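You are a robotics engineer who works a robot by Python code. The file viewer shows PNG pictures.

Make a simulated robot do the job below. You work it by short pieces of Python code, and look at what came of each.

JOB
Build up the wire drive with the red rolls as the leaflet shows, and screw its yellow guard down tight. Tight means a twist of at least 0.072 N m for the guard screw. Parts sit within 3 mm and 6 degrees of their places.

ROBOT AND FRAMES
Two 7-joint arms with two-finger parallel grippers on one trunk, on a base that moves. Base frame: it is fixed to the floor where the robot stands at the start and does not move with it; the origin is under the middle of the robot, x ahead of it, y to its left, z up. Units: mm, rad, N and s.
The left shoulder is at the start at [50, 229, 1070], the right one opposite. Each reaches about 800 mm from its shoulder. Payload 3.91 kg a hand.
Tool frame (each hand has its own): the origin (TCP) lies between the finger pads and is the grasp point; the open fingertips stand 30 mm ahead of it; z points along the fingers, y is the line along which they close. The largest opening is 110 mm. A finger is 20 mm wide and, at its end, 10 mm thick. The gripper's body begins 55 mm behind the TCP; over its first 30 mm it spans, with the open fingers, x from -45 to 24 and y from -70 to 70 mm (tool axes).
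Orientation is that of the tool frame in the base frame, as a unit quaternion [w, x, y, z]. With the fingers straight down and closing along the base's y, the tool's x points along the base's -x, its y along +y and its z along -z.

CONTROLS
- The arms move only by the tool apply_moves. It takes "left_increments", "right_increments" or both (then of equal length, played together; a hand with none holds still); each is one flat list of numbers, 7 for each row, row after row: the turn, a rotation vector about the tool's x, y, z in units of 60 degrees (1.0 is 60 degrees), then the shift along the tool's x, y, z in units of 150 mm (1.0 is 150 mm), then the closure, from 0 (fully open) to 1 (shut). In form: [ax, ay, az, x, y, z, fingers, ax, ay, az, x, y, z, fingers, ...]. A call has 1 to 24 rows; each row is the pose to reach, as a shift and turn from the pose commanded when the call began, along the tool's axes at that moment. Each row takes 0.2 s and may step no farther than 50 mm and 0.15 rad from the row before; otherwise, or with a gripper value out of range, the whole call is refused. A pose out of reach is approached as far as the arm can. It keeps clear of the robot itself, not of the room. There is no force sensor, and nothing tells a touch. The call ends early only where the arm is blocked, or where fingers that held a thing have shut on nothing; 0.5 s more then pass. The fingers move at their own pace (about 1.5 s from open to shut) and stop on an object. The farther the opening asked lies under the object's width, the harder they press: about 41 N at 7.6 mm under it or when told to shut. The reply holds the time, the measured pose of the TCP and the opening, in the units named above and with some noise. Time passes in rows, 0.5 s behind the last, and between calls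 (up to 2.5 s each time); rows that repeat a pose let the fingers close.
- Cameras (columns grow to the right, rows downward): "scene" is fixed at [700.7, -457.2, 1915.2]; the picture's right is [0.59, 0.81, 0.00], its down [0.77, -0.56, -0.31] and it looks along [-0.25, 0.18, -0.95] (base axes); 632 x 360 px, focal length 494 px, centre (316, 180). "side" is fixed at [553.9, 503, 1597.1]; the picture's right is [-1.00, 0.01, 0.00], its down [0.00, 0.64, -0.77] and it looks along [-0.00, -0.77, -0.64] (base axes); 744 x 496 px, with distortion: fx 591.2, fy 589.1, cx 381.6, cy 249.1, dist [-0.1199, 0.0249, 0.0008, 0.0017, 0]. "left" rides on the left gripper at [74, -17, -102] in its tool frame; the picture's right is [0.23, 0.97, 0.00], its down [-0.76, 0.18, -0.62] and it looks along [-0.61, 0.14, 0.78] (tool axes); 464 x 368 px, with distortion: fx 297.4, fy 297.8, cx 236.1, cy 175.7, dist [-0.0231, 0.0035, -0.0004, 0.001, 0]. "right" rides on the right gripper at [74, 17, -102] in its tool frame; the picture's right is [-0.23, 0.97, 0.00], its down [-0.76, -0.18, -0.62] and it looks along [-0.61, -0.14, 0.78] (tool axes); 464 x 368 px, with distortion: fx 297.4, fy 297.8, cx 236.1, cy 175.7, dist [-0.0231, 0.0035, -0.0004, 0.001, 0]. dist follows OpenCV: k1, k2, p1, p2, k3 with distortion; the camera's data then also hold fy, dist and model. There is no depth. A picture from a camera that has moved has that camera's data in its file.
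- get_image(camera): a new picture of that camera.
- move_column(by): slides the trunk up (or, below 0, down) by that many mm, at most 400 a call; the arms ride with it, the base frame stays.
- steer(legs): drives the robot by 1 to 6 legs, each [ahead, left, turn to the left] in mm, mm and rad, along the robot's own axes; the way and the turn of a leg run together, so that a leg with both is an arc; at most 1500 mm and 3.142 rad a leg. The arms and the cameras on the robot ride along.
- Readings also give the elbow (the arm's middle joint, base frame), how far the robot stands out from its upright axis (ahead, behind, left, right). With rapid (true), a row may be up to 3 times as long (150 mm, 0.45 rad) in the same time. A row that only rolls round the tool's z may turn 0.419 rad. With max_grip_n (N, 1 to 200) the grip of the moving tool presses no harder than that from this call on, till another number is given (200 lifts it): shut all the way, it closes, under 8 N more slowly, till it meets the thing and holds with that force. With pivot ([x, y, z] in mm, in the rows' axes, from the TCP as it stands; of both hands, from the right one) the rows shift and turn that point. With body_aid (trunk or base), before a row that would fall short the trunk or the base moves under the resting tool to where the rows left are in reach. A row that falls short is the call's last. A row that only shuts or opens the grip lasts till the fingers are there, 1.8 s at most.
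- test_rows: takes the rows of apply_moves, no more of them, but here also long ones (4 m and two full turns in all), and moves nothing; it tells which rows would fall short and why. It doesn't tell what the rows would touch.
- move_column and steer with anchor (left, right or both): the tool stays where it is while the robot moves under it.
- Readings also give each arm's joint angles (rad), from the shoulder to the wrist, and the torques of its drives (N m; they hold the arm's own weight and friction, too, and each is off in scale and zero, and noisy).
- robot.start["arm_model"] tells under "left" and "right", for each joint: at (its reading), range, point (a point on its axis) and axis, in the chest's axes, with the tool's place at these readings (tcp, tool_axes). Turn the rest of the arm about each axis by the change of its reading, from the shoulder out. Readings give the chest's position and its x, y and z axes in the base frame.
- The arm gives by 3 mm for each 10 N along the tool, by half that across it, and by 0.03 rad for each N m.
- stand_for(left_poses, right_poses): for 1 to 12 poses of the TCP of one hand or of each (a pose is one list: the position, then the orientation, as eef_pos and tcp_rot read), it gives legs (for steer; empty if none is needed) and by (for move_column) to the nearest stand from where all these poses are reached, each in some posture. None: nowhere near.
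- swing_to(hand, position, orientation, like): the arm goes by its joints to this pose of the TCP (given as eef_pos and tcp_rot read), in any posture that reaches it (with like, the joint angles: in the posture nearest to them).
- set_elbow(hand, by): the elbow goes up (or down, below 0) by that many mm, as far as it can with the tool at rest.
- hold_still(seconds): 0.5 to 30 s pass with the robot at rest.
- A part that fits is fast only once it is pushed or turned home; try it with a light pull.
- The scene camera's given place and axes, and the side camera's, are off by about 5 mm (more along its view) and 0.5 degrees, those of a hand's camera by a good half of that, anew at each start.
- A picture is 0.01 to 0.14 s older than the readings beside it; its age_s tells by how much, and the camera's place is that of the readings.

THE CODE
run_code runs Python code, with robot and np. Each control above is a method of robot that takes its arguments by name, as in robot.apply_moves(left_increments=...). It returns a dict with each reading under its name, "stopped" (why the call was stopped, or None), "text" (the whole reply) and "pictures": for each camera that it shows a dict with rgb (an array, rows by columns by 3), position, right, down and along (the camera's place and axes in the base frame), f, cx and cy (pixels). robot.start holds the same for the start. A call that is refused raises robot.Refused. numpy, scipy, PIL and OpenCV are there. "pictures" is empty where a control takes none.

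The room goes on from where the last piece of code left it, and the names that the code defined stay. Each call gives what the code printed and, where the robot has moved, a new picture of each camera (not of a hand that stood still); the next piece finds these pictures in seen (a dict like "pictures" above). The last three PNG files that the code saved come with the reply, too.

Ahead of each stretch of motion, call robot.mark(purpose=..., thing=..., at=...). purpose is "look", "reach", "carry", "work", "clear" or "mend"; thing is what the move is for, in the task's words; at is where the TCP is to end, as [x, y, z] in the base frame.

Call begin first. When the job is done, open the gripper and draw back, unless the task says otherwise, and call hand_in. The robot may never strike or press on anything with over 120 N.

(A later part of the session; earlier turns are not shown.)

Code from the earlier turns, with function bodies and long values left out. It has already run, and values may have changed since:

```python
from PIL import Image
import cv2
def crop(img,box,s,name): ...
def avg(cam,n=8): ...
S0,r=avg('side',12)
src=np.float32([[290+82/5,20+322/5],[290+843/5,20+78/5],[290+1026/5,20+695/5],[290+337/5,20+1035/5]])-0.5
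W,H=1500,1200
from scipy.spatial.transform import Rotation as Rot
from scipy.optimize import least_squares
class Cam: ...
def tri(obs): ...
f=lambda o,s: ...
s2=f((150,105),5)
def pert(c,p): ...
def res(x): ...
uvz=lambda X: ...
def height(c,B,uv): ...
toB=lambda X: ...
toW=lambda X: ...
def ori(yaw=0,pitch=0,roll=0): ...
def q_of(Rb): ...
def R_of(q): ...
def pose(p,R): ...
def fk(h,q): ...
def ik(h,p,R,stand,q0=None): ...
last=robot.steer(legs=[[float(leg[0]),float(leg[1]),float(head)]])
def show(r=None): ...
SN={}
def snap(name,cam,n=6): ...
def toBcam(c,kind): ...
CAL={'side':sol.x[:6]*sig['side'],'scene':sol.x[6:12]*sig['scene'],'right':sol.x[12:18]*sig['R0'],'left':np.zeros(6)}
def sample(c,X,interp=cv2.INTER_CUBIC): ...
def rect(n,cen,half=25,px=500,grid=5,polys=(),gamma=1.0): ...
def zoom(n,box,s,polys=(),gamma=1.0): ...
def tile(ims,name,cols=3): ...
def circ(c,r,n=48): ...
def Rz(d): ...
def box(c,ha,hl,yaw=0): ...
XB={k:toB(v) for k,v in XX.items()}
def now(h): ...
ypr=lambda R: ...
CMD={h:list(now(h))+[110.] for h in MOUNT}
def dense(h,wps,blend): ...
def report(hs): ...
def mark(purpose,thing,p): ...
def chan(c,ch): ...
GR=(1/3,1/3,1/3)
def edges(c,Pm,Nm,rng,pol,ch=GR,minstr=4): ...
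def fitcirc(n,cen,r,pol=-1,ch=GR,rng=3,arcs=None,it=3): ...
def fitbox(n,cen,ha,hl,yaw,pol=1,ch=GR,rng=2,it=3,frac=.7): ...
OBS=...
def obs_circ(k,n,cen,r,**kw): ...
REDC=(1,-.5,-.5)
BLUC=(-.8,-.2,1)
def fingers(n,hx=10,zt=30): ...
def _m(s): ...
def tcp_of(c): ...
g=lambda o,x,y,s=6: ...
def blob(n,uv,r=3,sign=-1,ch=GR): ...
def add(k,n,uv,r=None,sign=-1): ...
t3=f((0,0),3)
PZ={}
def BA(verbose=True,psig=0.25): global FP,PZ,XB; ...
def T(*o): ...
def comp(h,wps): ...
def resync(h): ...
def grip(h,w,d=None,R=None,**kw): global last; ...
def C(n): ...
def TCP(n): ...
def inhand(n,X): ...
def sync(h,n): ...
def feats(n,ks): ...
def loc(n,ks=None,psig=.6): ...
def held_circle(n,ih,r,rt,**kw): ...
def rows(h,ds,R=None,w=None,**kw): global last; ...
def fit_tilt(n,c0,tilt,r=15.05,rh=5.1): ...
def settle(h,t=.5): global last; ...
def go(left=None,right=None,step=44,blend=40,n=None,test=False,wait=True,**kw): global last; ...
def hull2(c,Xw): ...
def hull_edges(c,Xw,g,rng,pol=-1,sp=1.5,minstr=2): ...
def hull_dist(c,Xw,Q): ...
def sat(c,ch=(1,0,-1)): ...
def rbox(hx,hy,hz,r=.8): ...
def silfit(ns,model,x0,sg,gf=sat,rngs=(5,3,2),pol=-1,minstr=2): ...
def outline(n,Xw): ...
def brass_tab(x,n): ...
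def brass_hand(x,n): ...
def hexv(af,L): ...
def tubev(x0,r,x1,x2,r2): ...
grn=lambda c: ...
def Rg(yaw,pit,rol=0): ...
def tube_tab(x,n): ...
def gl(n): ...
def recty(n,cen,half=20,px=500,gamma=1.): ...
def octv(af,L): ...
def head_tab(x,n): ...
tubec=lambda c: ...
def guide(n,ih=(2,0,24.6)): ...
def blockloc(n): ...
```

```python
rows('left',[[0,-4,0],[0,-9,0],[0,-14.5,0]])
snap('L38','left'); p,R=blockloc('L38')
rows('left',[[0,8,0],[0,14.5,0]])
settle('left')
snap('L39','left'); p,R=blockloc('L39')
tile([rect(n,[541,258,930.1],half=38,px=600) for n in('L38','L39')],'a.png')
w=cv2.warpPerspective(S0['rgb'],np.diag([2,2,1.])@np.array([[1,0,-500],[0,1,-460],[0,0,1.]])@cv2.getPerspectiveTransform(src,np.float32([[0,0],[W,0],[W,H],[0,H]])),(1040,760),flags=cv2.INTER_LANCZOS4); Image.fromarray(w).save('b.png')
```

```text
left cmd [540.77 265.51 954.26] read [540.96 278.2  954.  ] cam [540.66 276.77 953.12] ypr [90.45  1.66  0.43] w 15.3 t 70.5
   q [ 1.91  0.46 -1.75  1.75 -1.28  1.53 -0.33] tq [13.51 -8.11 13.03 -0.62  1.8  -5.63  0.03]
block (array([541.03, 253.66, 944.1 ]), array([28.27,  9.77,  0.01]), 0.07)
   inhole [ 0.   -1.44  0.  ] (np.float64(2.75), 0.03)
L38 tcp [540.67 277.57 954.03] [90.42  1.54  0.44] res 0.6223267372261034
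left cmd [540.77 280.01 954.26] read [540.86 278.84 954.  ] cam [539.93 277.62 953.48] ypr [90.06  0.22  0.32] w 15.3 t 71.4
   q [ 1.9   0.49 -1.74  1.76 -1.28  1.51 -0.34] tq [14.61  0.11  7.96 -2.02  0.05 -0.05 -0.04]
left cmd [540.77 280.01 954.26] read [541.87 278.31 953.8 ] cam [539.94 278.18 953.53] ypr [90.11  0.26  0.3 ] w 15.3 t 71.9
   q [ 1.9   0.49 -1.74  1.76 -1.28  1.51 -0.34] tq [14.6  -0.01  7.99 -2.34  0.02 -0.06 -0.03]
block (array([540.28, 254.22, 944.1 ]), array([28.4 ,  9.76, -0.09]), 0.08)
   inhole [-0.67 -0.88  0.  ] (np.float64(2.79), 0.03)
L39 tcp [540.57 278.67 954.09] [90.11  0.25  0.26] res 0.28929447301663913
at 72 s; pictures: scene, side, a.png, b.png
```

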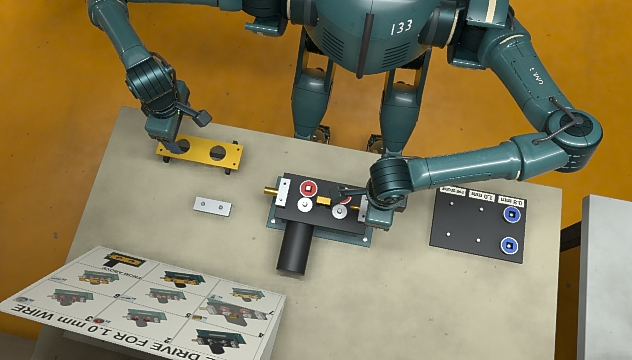

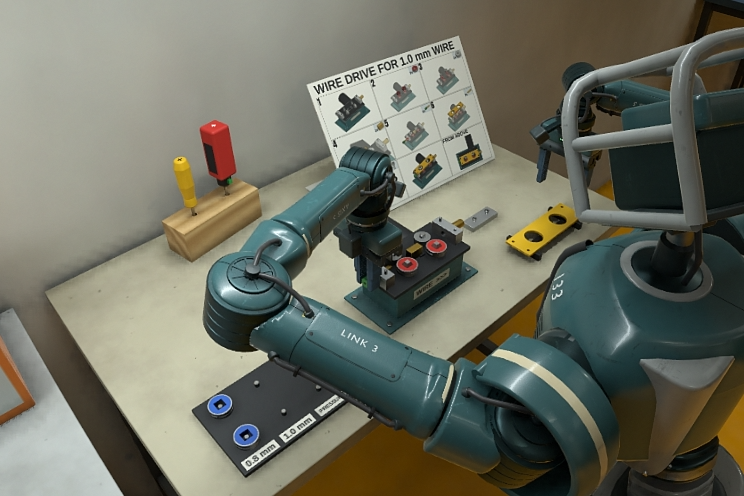

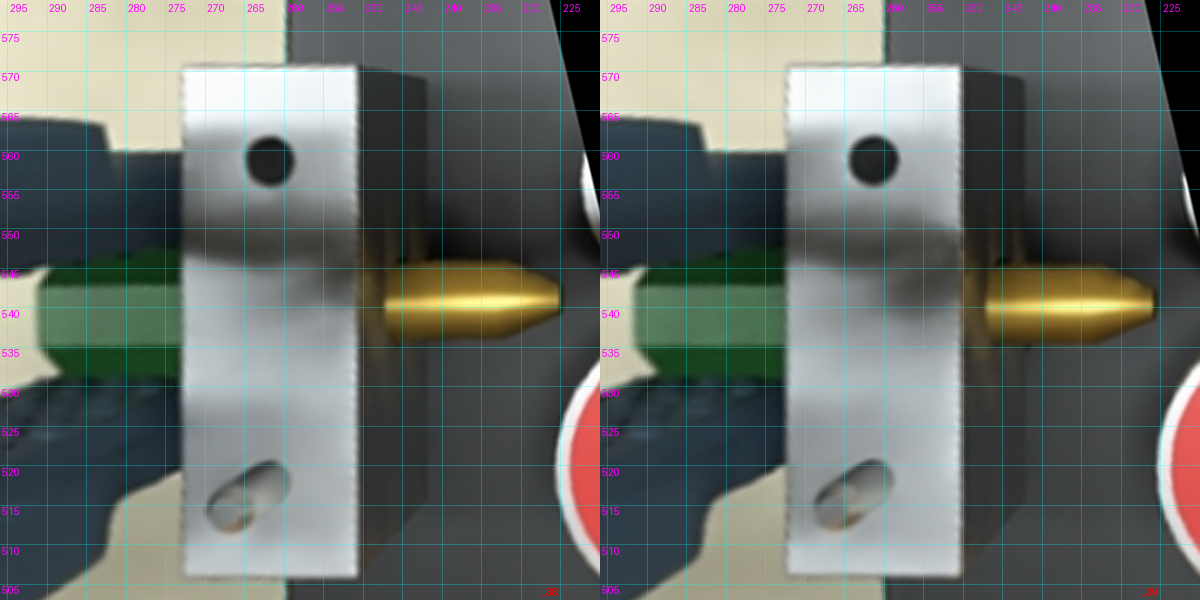

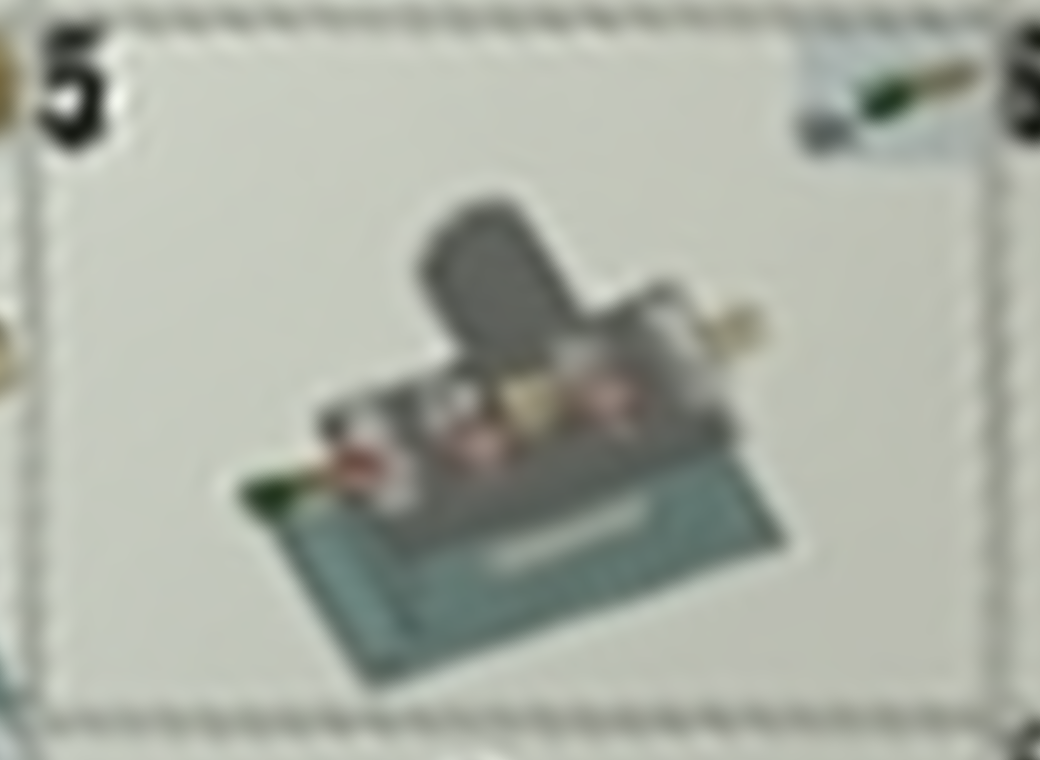

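```python
mark('clear','inlet guide',[541,400,1020])
grip('left',27,d=[0,-2.3,0])
snap('L40','left'); p,R=blockloc('L40')
snap('R3','right')
for k in ('gh3','gh4'):
    for n in('R2','R3'): obs_circ(k,n,XB[k],2.7,pol=1,rng=2)
add('k5','R3',OBS['k5']['R2'],3.5)
print([XB[k] for k in('gh1','gh2','gh3','gh4')])
gc=np.mean([XB[k] for k in('gh1','gh2','gh3','gh4')],0)
YEL=(.6,.4,-1)
print(fitbox('R1',gc,26,93,0,pol=-1,ch=YEL,rng=4),fitbox('scene0',gc,26,93,0,pol=-1,ch=YEL,rng=4),fitbox('R3',gc,26,93,0,pol=-1,ch=YEL,rng=4))
tile([rect('L40',[541,258,930.1],half=38,px=500),rect('R3',[461,-190,872],half=45,px=500,grid=10),zoom('R3',(200,70,310,170),5)],'a.png')
zoom('R0',(0,0,60,80),8).save('b.png')
sd=C('side0'); 
for z_ in (1075,): print([sd.onz(s2(*q),z_) for q in((250,118),(326,75),(393,103),(322,142),(320,103))])
sc=C('scene3'); print([sc.onz(np.array([365,75.]),z_) for z_ in(1000,1100,1200)], sc.onz(np.array([395,156.]),450))
```

```text
left cmd [540.77 277.71 954.26] read [541.39 276.03 955.1 ] cam [541.63 276.76 955.44] ypr [90.05  0.38  0.15] w 27.5 t 72.5
   q [ 1.9   0.48 -1.74  1.76 -1.28  1.51 -0.34] tq [13.43 -0.12  7.44 -1.92  0.03 -0.21 -0.06]
block (array([541.52, 255.32, 944.1 ]), array([28.75,  9.83, -0.12]), 0.11)
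   inhole [0.48 0.23 0.  ] (np.float64(2.8), 0.03)
L40 tcp [540.94 276.59 955.07] [90.1   0.29  0.17] res 0.5012507153801664
gh3 R2 [ 479.18 -214.19  871.99] 2.98 0.05
gh3 R3 [ 478.13 -213.64  871.99] 2.95 0.06
gh4 R2 [ 443.37 -214.06  872.06] 3.0 0.03
gh4 R3 [ 442.44 -213.47  872.06] 2.98 0.07
[array([478.88, -44.21, 871.76]), array([443.01, -44.21, 871.36]), array([ 479.11, -214.15,  871.99]), array([ 443.29, -214.13,  872.06])]
(array([ 460.73, -128.46,  871.79]), array([29.28, 95.58,  0.02]), 0.06) (array([ 461.49, -128.83,  871.79]), array([29.23, 94.92, -0.15]), 0.14) (array([460.21, -93.63, 871.79]), array([ 28.75, 129.87,   0.05]), 0.05)
[array([ 946.67,  330.36, 1075.  ]), array([ 956.32,  292.06, 1075.  ]), array([ 918.21,  285.55, 1075.  ]), array([ 910.82,  320.41, 1075.  ]), array([ 938.05,  305.35, 1075.  ])]
[array([ 274.21,  204.65, 1000.  ]), array([ 332.95,  204.58, 1100.  ]), array([ 391.7 ,  204.51, 1200.  ])] [217.38 346.29 450.  ]
at 73 s; pictures: scene, left, side, a.png, b.png
```

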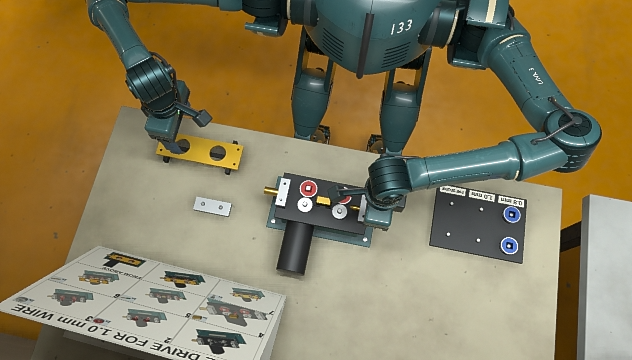

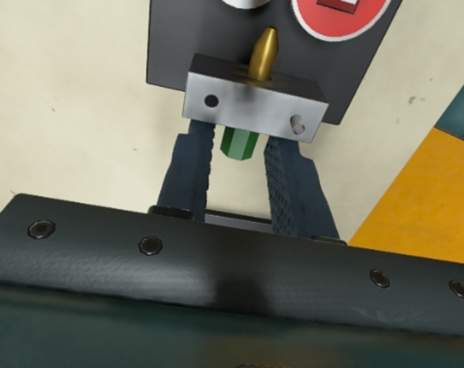

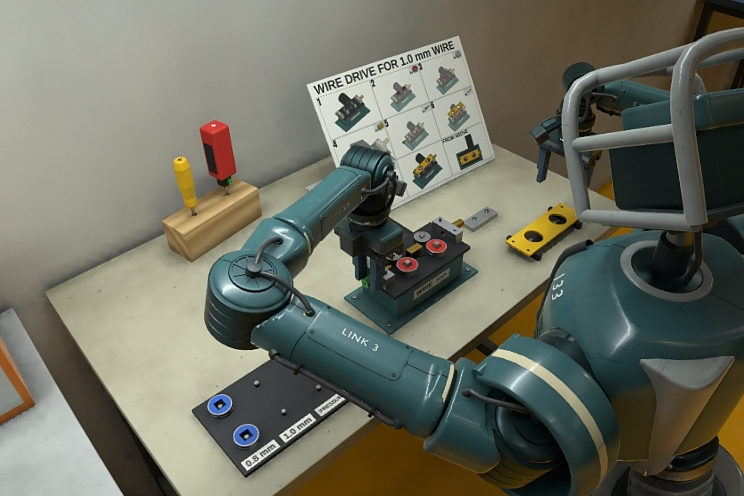

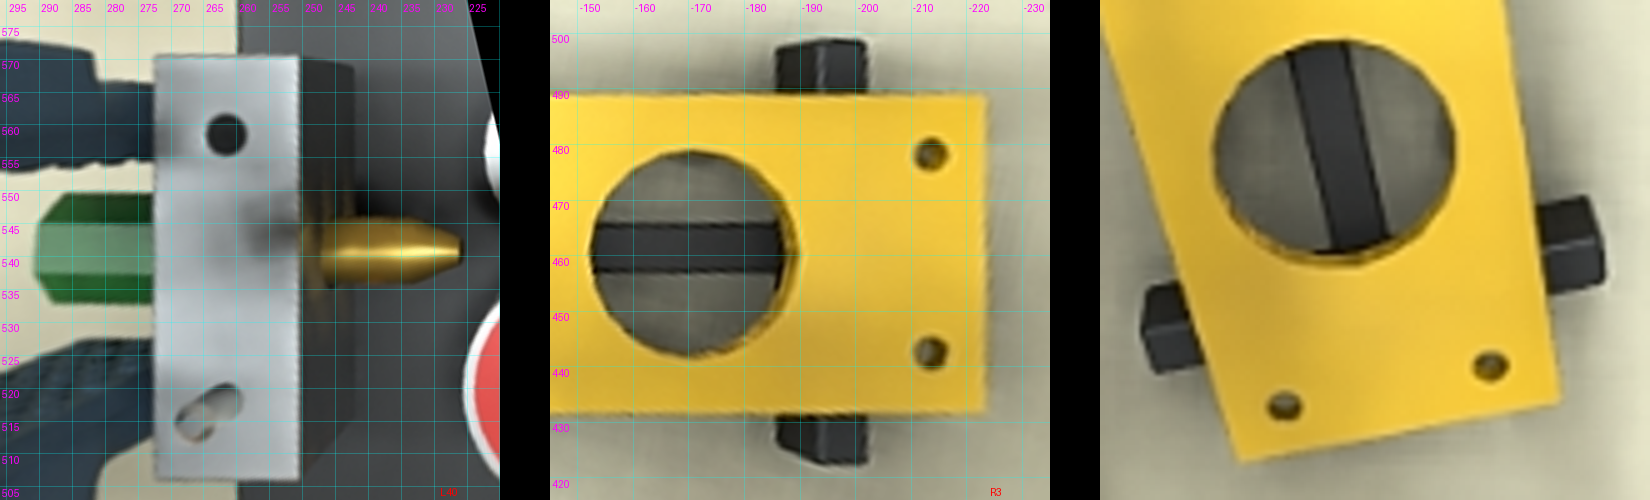

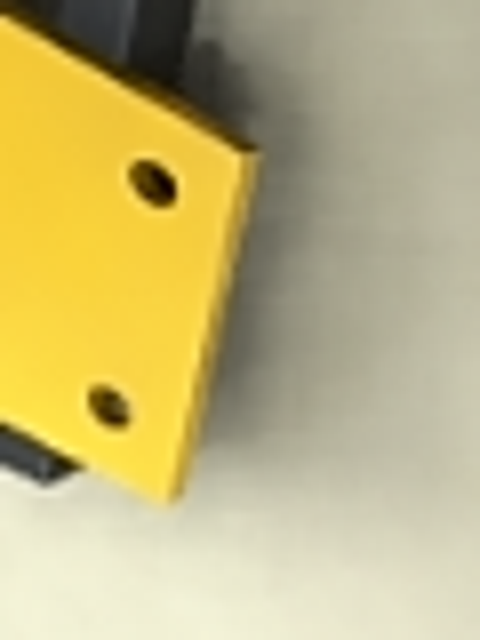

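```python
p,R=TCP('R3')
for xo in (-66,-62,-58): print(xo,C('R3').proj(np.array([[xo,-18,23],[xo,18,23],[xo-3,18,23]])@R.T+p).round(0).tolist())
print(CMD['right'][0],TCP('R2')[0],TCP('R3')[0],toB(last['right_eef_pos']))
p=CMD['left'][0]; g0=np.array([461.0,-153,895.])
lw=[(p+[0,30,5],None,27),([520,350,1005],ori(12),27)]; rw=[(g0+[0,0,30],ori(-90),72),(g0,None,72)]
mark('reach','yellow guard',g0)
go(lw,rw,blend=15)
snap('R4','right'); snap('L41','left')
zoom('R4',(0,0,464,270),3).save('a.png'); zoom('L41',(0,0,464,270),3).save('b.png')
```

```text
-66 [[234.0, 233.0], [291.0, 224.0], [292.0, 228.0]]
-62 [[233.0, 229.0], [291.0, 220.0], [291.0, 223.0]]
-58 [[231.0, 225.0], [290.0, 216.0], [290.0, 219.0]]
[ 460. -148.  985.] [ 459.94 -149.68  985.01] [ 458.74 -149.19  984.04] [ 458.88 -148.1   984.7 ]
left cmd [ 520.  350. 1005.] read [ 519.63  350.16 1004.3 ] cam [ 521.17  350.45 1005.48] ypr [12.3  -0.   -0.07] w 27.5 t 75.9
   q [ 1.92  0.72 -1.58  1.88 -1.26  1.69 -1.76] tq [12.64 -1.53  7.25 -2.12  0.08 -0.13 -0.02]
right cmd [ 461. -153.  895.] read [ 460.26 -154.84  893.8 ] cam [ 460.4  -155.    893.88] ypr [-90.02   0.03  -0.15] w 71.1 t 75.9
   q [ 1.81  1.44 -1.77  2.16 -1.52  1.59 -0.84] tq [ 6.85 -2.1   6.08 -0.62  0.04 -0.07 -0.04]
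at 76 s; pictures: scene, right, left, side, a.png, b.png
```

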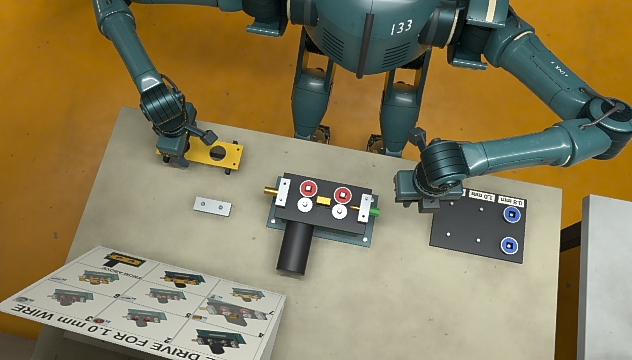

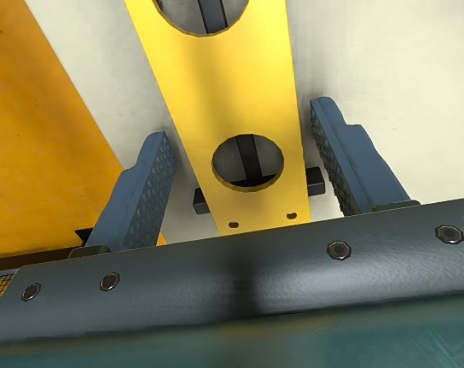

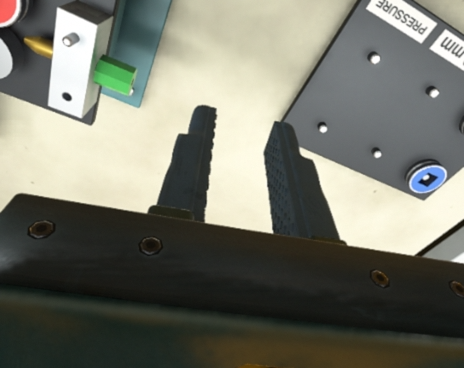

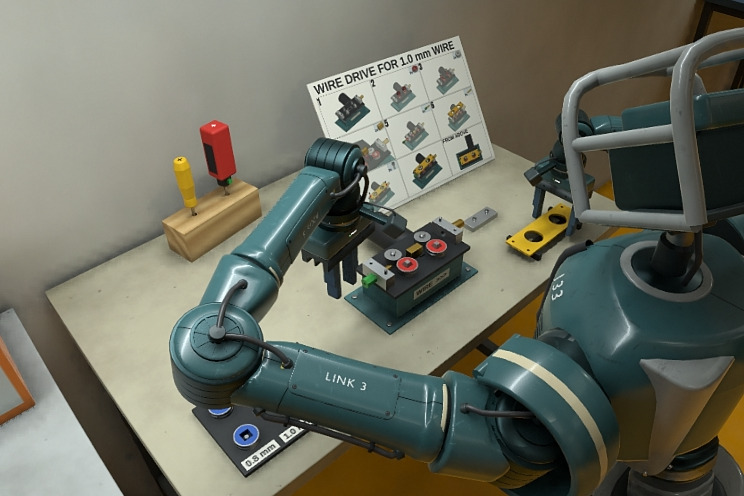

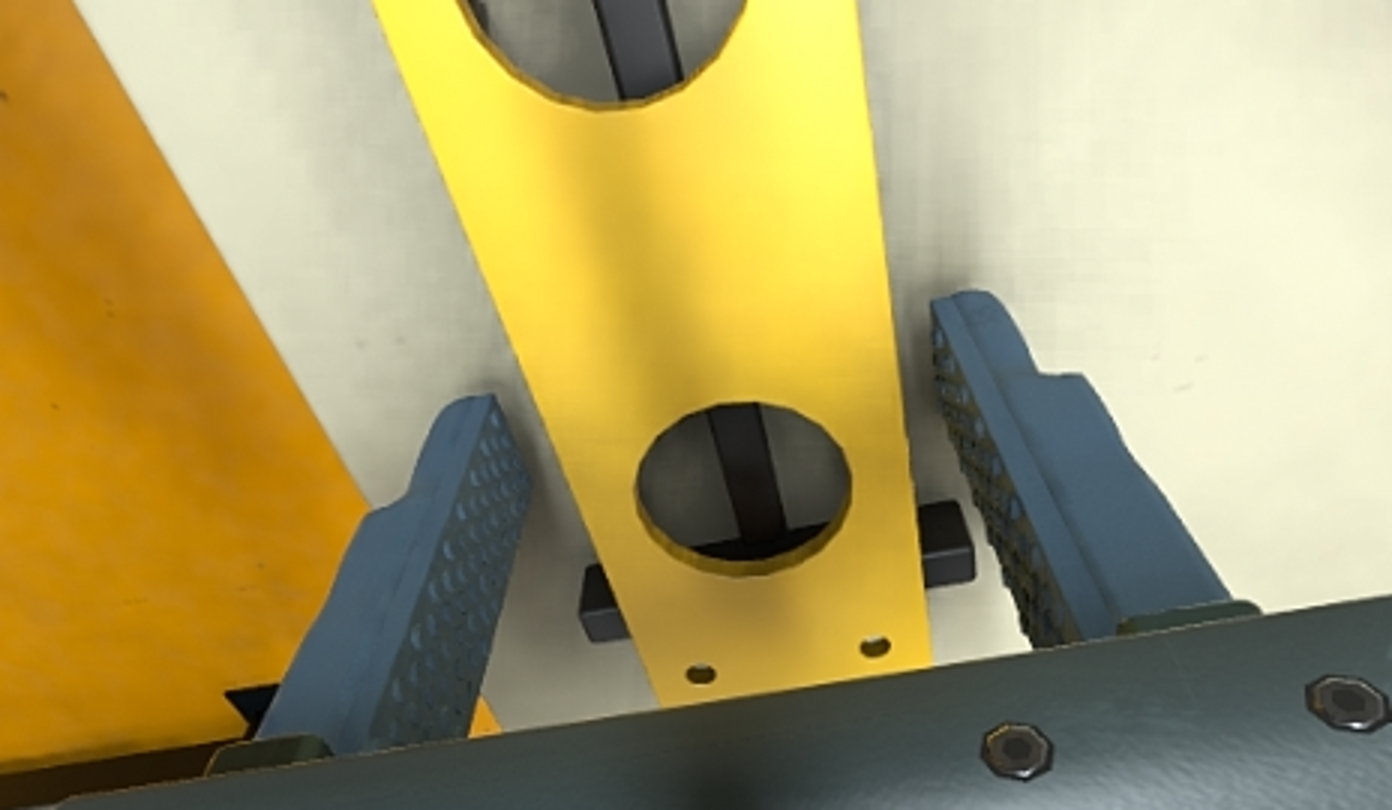

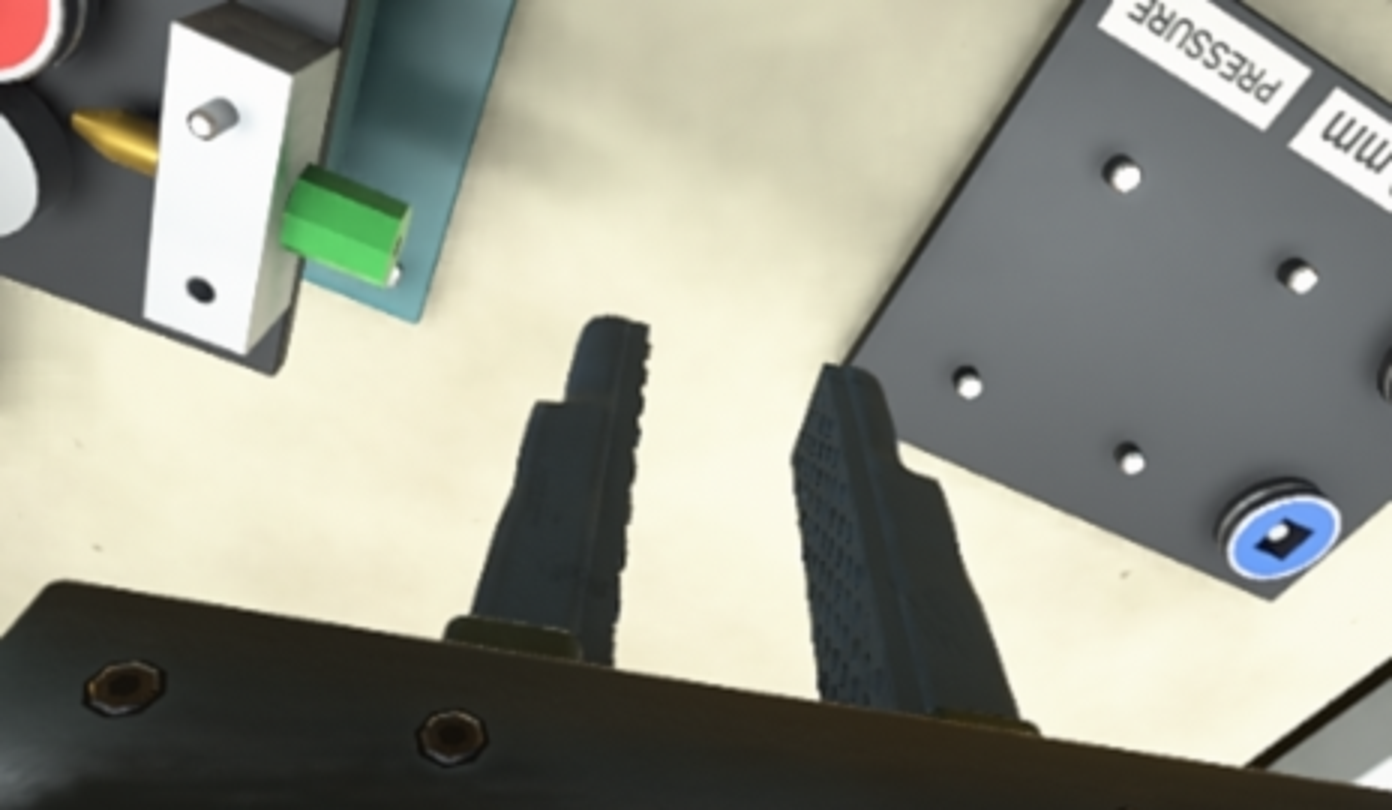

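```python
for k in ('gh3','gh4'): obs_circ(k,'R4',XB[k],2.9,pol=1,rng=2.2)
m=np.mean([C('R4').onz(OBS[k]['R4'],872) for k in('gh3','gh4')],0); print(inhand('R4',m))
dv=m[0]-TCP('R4')[0][0]
grip('right',48,d=[dv,0,.5])
settle('right')
snap('R5','right')
def guard_edges(x,n):
    p,R=TCP(n); M=R@Rot.from_rotvec(np.radians(x[3:6])).as_matrix(); return p+R@x[:3],M
def fit_guard(n,x0,sg=(3,2,1.5,.5,2,1),rngs=(2.5,1.5,1)):
    "x: centre and turn in tool axes; x[6]: half width, x[7]: window radius"
    c=C(n); x0=np.array(x0,float); x=x0.copy(); sg=np.r_[sg,.03,.3]
    a=np.radians(np.arange(-70,71,5)); ah=np.radians(np.arange(0,360,15)); s=np.arange(-82,24,2.)
    for rng in rngs:
        o,M=guard_edges(x,n); D=[]
        def take(Pl,Nl,pol,ch,kind):
            Pm=o+Pl@M.T; N=Nl@M.T; off,ok=edges(c,Pm,N,rng,pol,ch,minstr=15); D.append((c.ray(c.proj(Pm+off[:,None]*N)[ok]),kind))
        for sy in(1,-1): take(np.stack([s,sy*x[6]+0*s,0*s],1),np.tile([0,sy,0.],(len(s),1)),-1,YEL,('e',sy))
        N=np.stack([np.cos(a),np.sin(a),0*a],1); take(N*x[7]+[-42.5,0,0],N,1,YEL,('w',))
        N=np.stack([np.cos(ah),np.sin(ah),0*ah],1)
        for sy in(1,-1): take(N*2.85+[-85,18*sy,0],N,1,YEL,('h',sy))
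        def res(x):
            o,M=guard_edges(x,n); out=[(x-x0)/sg]
            for d,k in D:
                q=(c.pos+d*(((o-c.pos)@M[:,2])/(d@M[:,2]))[:,None]-o)@M
                out.append((q[:,1]*k[1]-x[6] if k[0]=='e' else np.hypot(q[:,0]+42.5,q[:,1])-x[7] if k[0]=='w' else np.hypot(q[:,0]+85,q[:,1]-18*k[1])-2.85)/.2)
            return np.concatenate(out)
        so=least_squares(res,x,loss='cauchy',f_scale=1.5); x=so.x
    o,M=guard_edges(x,n); print(n,'guard',x,'med',np.median(np.abs(so.fun))*.2,'\n  out-dowel hole',o+M@[-85,18,0],'in-dowel hole',o+M@[85,-18,0]); return x
xg5=fit_guard('R5',[26,0,22.4,0,0,0,28.75,18.7])
if 53<last['right_width']<60:
    p=CMD['right'][0]; tg=np.array([541.3,170.4-xg5[0]+1,983.])
    mark('carry','yellow guard',tg)
    go(right=[(p+[0,0,50],None,None),([490,-85,1000],None,None),(tg+[-3,-12,18],None,None),(tg,None,None)],blend=25,step=40)
    snap('R6','right'); snap('L42','left'); snap('side4','side')
    xg6=fit_guard('R6',xg5)
    zoom('R6',(80,0,400,260),4).save('a.png'); zoom('L42',(0,0,180,140),6).save('b.png')
```

```text
gh3 R4 [ 479.45 -212.26  871.99] 2.99 0.06
gh4 R4 [ 443.94 -212.21  872.06] 3.02 0.05
[-57.25   1.37  21.91]
right cmd [ 462.29 -153.    895.5 ] read [ 462.24 -156.68  895.8 ] cam [ 463.77 -155.19  895.22] ypr [-90.     0.    -0.07] w 57.2 t 76.6
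   q [ 1.88  1.43 -1.84  2.15 -1.52  1.58 -0.84] tq [ 5.64 -2.46  5.89 -0.01  0.   -0.03 -0.02]
right cmd [ 462.29 -153.    895.5 ] read [ 462.17 -156.75  895.8 ] cam [ 463.76 -155.19  895.22] ypr [-90.     0.    -0.06] w 57.4 t 77.1
   q [ 1.88  1.44 -1.84  2.15 -1.52  1.58 -0.84] tq [ 5.68 -2.21  5.53 -0.24  0.17  0.06 -0.02]
R5 guard [27.45  0.2  24.47 -0.06  0.06 -0.32 28.77 18.86] med 0.0647259059460481 
  out-dowel hole [ 482.41 -212.64  870.66] in-dowel hole [445.46 -42.84 870.85]
right cmd [541.3  143.95 983.  ] read [541.97 141.18 983.6 ] cam [542.27 141.36 982.98] ypr [-90.09   0.13  -0.04] w 57.4 t 80.3
   q [ 1.95  0.41 -1.71  1.7  -1.23  1.55 -0.3 ] tq [11.82  1.09  5.55 -1.8  -0.04  0.04 -0.04]
R6 guard [27.36  0.2  24.37 -0.01  0.23 -0.32 28.78 18.96] med 0.06500628316610602 
  out-dowel hole [560.84  83.73 958.39] in-dowel hole [524.15 253.58 958.7 ]
at 80 s; pictures: scene, right, side, a.png, b.png
```

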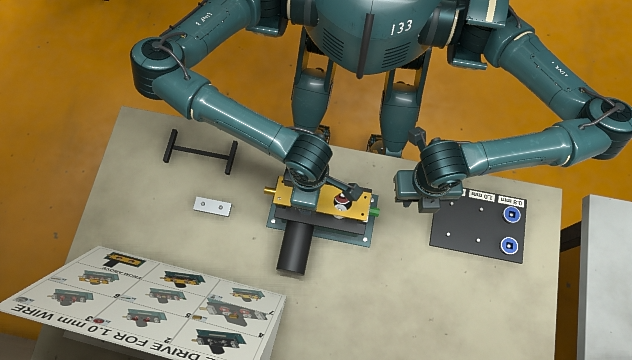

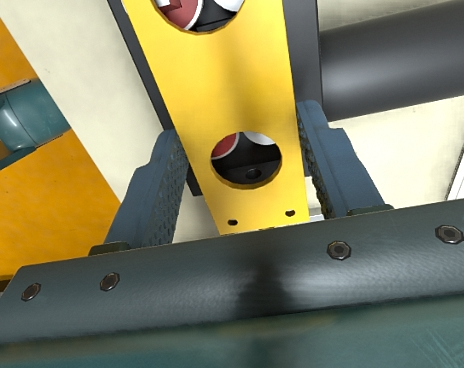

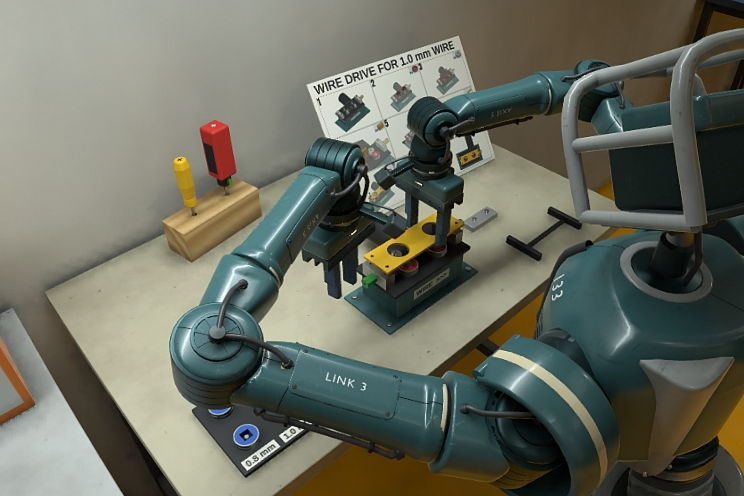

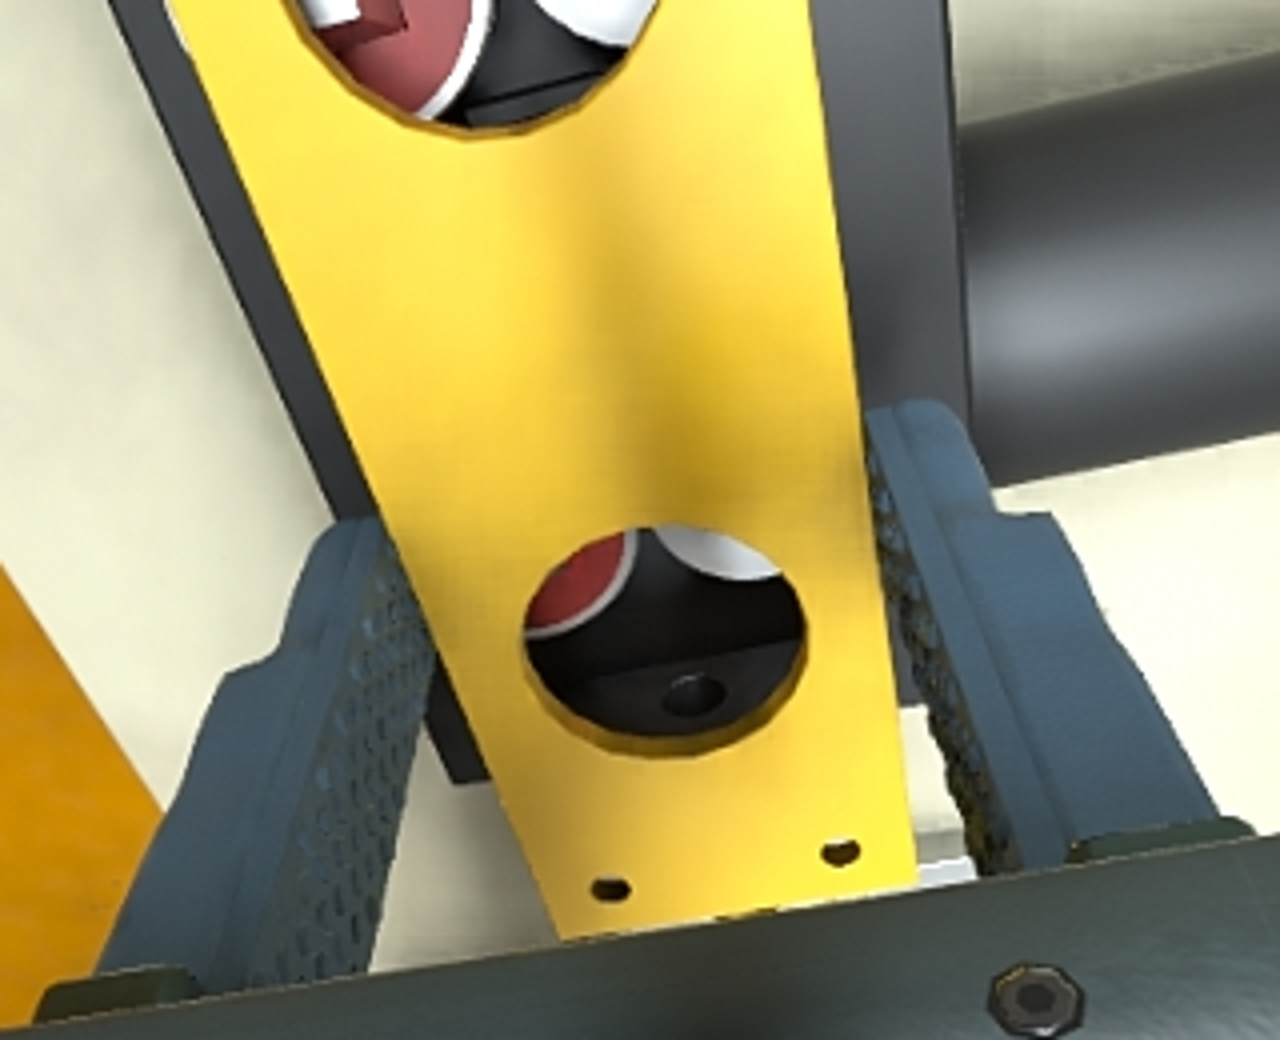

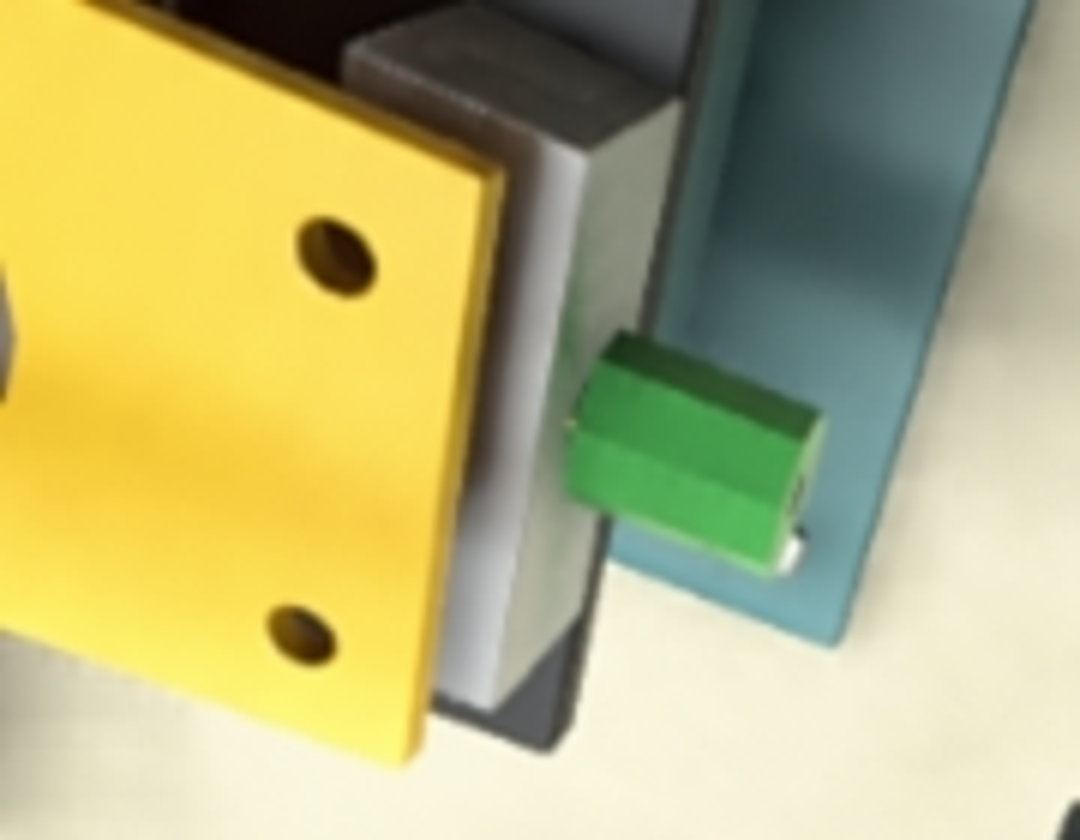

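```python
add('dow1','L41',t3(201,127),4,1); add('iFL','L41',t3(292,74)); add('iBL','L41',t3(245,356)); add('baseBL','L41',t3(418,324)); add('k4','L41',t3(1125,574),3)
obs_circ('bB','L41',XB['bB'],16.3,ch=BLUC)
loc('L41',['inhole'])
sh=cv2.phaseCorrelate(chan(SN['L41'],GR)[20:120,100:160].copy(),chan(SN['L42'],GR)[20:120,100:160].copy(),cv2.createHanningWindow((60,100),cv2.CV_64F)); print('shift',sh)
for k in OBS:
    if 'L41' in OBS[k]: OBS[k]['L42']=OBS[k]['L41']+sh[0]
loc('L42')
for k in OBS: OBS[k].pop('L42',None)
def line3(a,b,N,n=20): return np.linspace(a,b,n).astype(float),np.tile(np.array(N,float),(n,1))
def arc3(c,r,a0,a1,st=4):
    a=np.radians(np.arange(a0,a1+.1,st)); N=np.stack([np.cos(a),np.sin(a),0*a],1); return np.array(c,float)+r*N,N
for n in ('L29','L30','L35','L40'):
    u0,u1=(135,200) if n in('L29','L30') else (235,260)
    print(n,[np.median(edges(C(n),*line3([v,u0,920.4],[v,u1,920.4],[s,0,0]),2.5,1)[0]).round(2) for v,s in((491.8,-1),(590,1))])
def edgeloc(n,curves,psig=.7,rngs=(3,1.5)):
    ps=np.r_[[psig]*3,[psig/400]*3]
    for rng in rngs:
        c=C(n); D=[]
        for (Pm,N),pol,ch in curves:
            off,ok=edges(c,Pm,N,rng,pol,ch,minstr=8); uv=c.proj(Pm+off[:,None]*N)[ok]; D.append((Pm[ok],N[ok],uv))
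        def res(x):
            c=pert(SN[n],CAL[SN[n].kind]+x*ps); return np.concatenate([x]+[((c.onz(uv,Pm[:,2])-Pm)*N).sum(1)/.15/np.sqrt(max(len(Pm)/2,1)) for Pm,N,uv in D])
        so=least_squares(res,PZ.get(n,np.zeros(6))/ps,loss='soft_l1'); PZ[n]=so.x*ps
    c=C(n); print(n,'tcp',TCP(n)[0],ypr(TCP(n)[1]),'res',[(len(Pm),np.median(((c.onz(uv,Pm[:,2])-Pm)*N).sum(1)).round(2)) for Pm,N,uv in D])
print(XB['roll1'],XB['roll2'],XB['prs2'])
pr1=np.r_[XB['pin1'][:2],936.05]
cv=[(line3([491.8,135,920.4],[491.8,205,920.4],[-1,0,0]),1,GR),(arc3(XB['roll1'],16.35,-60,-15),-1,REDC),(arc3(XB['roll2'],16.35,-80,-20),-1,REDC),(arc3(XB['prs2'],15.05,-150,-95),-1,GR),(arc3(pr1,15.05,-135,-100),-1,GR),(line3([590,176,920.4],[590,192,920.4],[1,0,0]),1,GR)]
edgeloc('R6',cv)
xg6=fit_guard('R6',xg6)
o,M=guard_edges(xg6,'R6'); zi=(o+M@[85,0,0])[2]
for z_ in (zi,zi+1): print(fitcirc('L42',[523,254,z_],2.9,pol=1,ch=YEL,rng=2.5),fitcirc('L42',[559,254,z_],2.9,pol=1,ch=YEL,rng=2.5))
print(XB['dow1'],XB['inhole'],XB['dow2'],XB['outhole'])
zoom('R6',(80,0,400,260),4,[q[0][0] for q in cv]+[box([540.9,170.3,920.4],49.1,94)]).save('a.png')
```

```text
bB L41 [543.11 576.75 870.41] 16.38 0.11
   inhole [1.52 1.08 0.  ] (np.float64(2.6), 0.06)
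L41 tcp [ 519.96  349.18 1005.21] [12.31 -0.19 -0.04] res 0.9888932614822359
shift ((0.2671884674799401, 0.3807504062584215), 0.9087159689051938)
L42 tcp [ 519.89  349.   1005.03] [12.31 -0.22 -0.07] res 1.043313436655648
L29 [np.float64(0.07), np.float64(0.45)]
L30 [np.float64(-0.04), np.float64(0.36)]
L35 [np.float64(0.17), np.float64(0.32)]
L40 [np.float64(0.12), np.float64(0.24)]
[521.96 206.62 936.09] [521.59 134.78 936.18] [556.45 134.6  936.03]
R6 tcp [541.28 140.72 982.19] [-90.06   0.2   -0.08] res [(20, np.float64(0.08)), (9, np.float64(0.08)), (16, np.float64(-0.11)), (14, np.float64(-0.03)), (9, np.float64(0.06)), (11, np.float64(0.14))]
R6 guard [27.3   0.19 24.43 -0.01  0.23 -0.32 28.8  18.98] med 0.06322884916808613 
  out-dowel hole [559.86  83.02 957.6 ] in-dowel hole [523.07 252.85 957.74]
(array([523.18, 252.11, 957.72]), np.float64(2.69), 0.1) (array([558.94, 252.26, 957.72]), np.float64(2.66), 0.07)
(array([522.7 , 252.53, 958.72]), np.float64(2.67), 0.09) (array([558.22, 252.68, 958.72]), np.float64(2.64), 0.07)
[522.94 255.3  952.98] [558.9  255.22 943.86] [559.79  85.2  951.6 ] [522.76  85.63 944.13]
at 80 s; pictures: a.png
```

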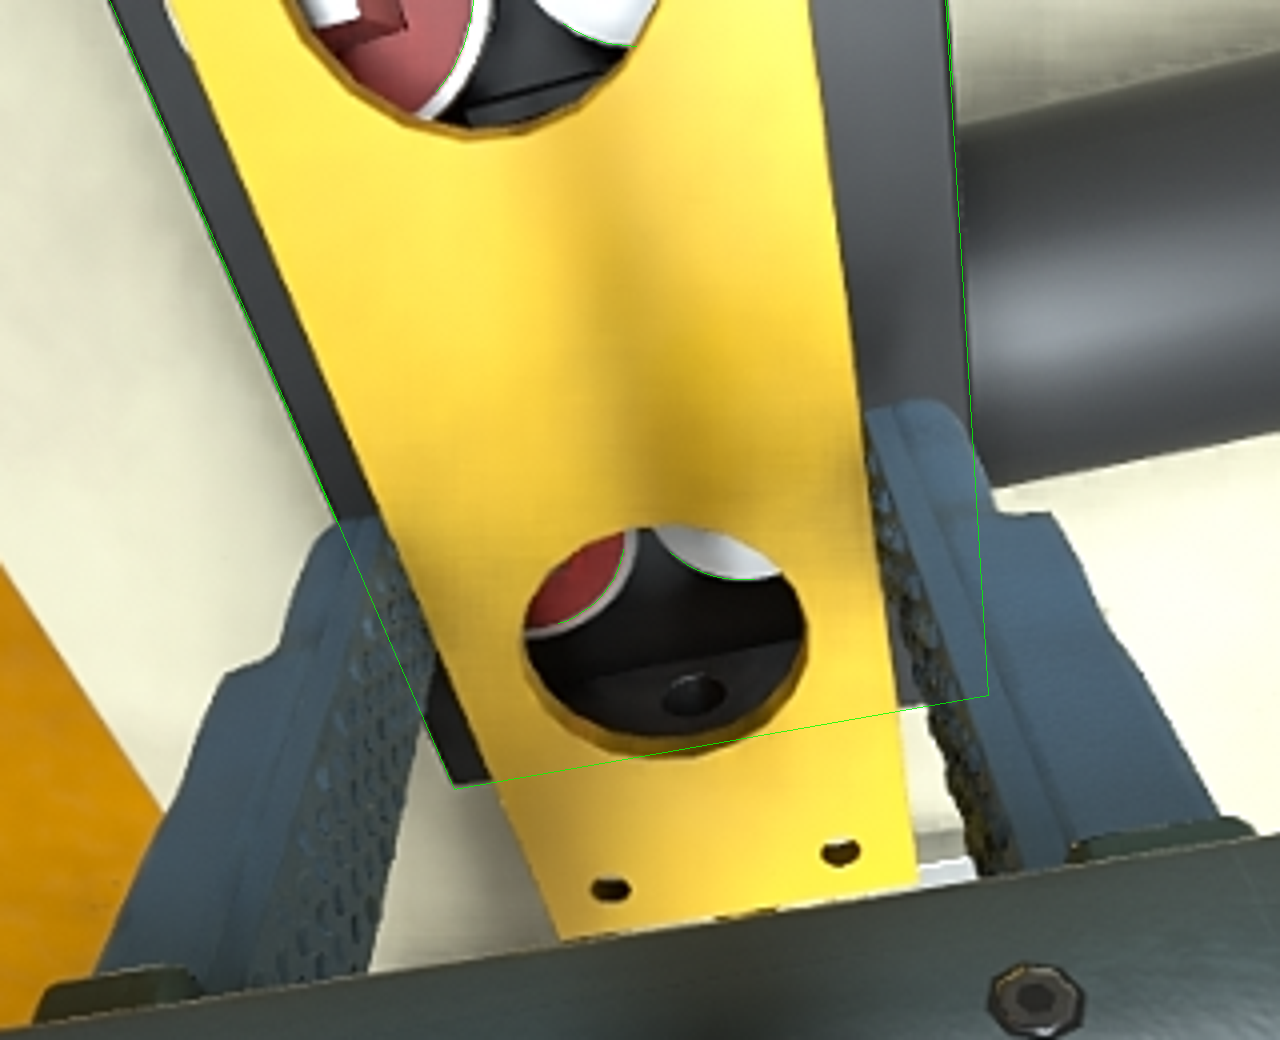

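```python
sync('right','R6')
mark('carry','yellow guard',[540.5,143.3,971])
rows('right',[[-.4,1.4,0],[-.75,2.6,-.5]],R=Rz(-.29)@CMD['right'][1])
settle('right')
def guard_state(nr,nl):
    global xg6
    snap(nr,'right'); snap(nl,'left'); edgeloc(nr,cv); xg6=fit_guard(nr,xg6); o,M=guard_edges(xg6,nr); zi=(o+M@[85,0,0])[2]
    sh=cv2.phaseCorrelate(chan(SN['L41'],GR)[40:120,104:154].copy(),chan(SN[nl],GR)[40:120,104:154].copy(),cv2.createHanningWindow((50,80),cv2.CV_64F))
    for k in OBS:
        if 'L41' in OBS[k]: OBS[k][nl]=OBS[k]['L41']+sh[0]
    loc(nl)
    for k in OBS: OBS[k].pop(nl,None)
    print(sh,fitcirc(nl,[523,255,zi],2.7,pol=1,ch=YEL,rng=2),fitcirc(nl,[559,255,zi],2.7,pol=1,ch=YEL,rng=2))
guard_state('R7','L43')
```

```text
right cmd [540.53 143.32 981.69] read [541.79 144.36 982.2 ] cam [541.05 144.95 981.78] ypr [-90.58   0.34  -0.13] w 57.4 t 81.2
   q [ 1.95  0.4  -1.71  1.7  -1.23  1.55 -0.28] tq [12.41 -0.14  6.86 -2.21  0.03 -0.4  -0.02]
right cmd [540.53 143.32 981.69] read [541.93 144.37 982.2 ] cam [541.09 144.92 981.79] ypr [-90.55   0.35  -0.13] w 57.4 t 81.7
   q [ 1.95  0.4  -1.71  1.7  -1.23  1.55 -0.28] tq [12.53  0.    6.98 -1.99  0.12 -0.29 -0.05]
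R7 tcp [540.46 144.2  981.05] [-90.53   0.39  -0.12] res [(19, np.float64(0.07)), (11, np.float64(0.09)), (16, np.float64(-0.02)), (14, np.float64(-0.04)), (6, np.float64(0.11)), (14, np.float64(0.03))]
R7 guard [27.26  0.18 24.43 -0.11  0.24 -0.33 28.81 19.  ] med 0.060205418988783066 
  out-dowel hole [558.53  86.22 956.65] in-dowel hole [523.14 256.35 956.22]
L43 tcp [ 520.13  348.84 1005.08] [12.29 -0.19 -0.07] res 0.9752892666944639
((0.614543147586712, 0.09251783513626322), 0.894831990828037) (array([523.32, 255.64, 956.22]), np.float64(2.77), 0.06) (array([559.39, 255.28, 956.22]), np.float64(2.68), 0.14)
at 82 s; pictures: scene, right, side
```

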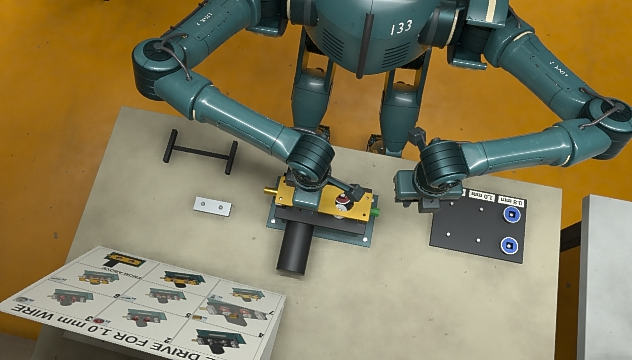

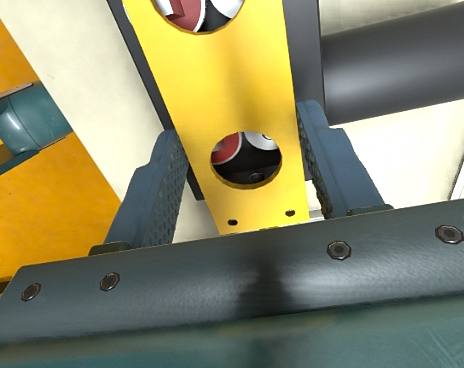

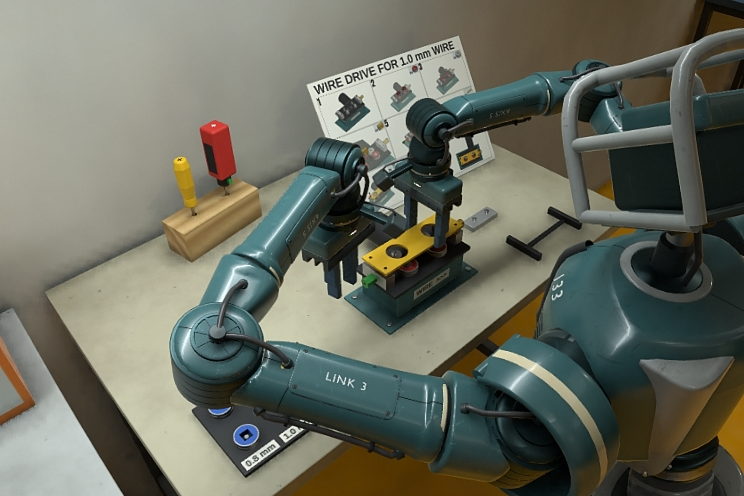

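```python
rows('right',[[0,-.4,-.8],[0,-.4,-2.3],[0,-.4,-4.5]],R=Rz(.12)@CMD['right'][1])
guard_state('R8','L44')
tile([zoom('R8',(200,110,330,240),5),zoom('L44',(20,0,150,130),5)],'a.png')
```

```text
right cmd [540.53 142.92 977.19] read [542.  144.3 976.1] cam [541.59 144.45 976.58] ypr [-90.5    0.1   -0.18] w 57.4 t 82.6
   q [ 1.94  0.41 -1.71  1.7  -1.23  1.54 -0.28] tq [12.3   0.84  6.96 -1.73 -0.01 -0.19  0.01]
R8 tcp [540.6  144.05 976.52] [-90.53   0.17  -0.17] res [(18, np.float64(0.11)), (11, np.float64(0.1)), (16, np.float64(-0.01)), (14, np.float64(-0.07)), (7, np.float64(0.09)), (15, np.float64(0.06))]
R8 guard [27.02  0.17 24.5  -0.15  0.24 -0.31 28.82 19.16] med 0.06279274107854826 
  out-dowel hole [558.61  85.93 951.83] in-dowel hole [523.28 256.07 952.05]
L44 tcp [ 519.97  348.94 1005.  ] [12.31 -0.22 -0.06] res 1.005496987053771
((0.32502266454238793, 0.3164651420109479), 0.9930228508482917) (array([523.29, 255.76, 952.04]), np.float64(2.79), 0.04) (array([559.15, 255.48, 952.04]), np.float64(2.61), 0.05)
at 83 s; pictures: scene, right, side, a.png
```

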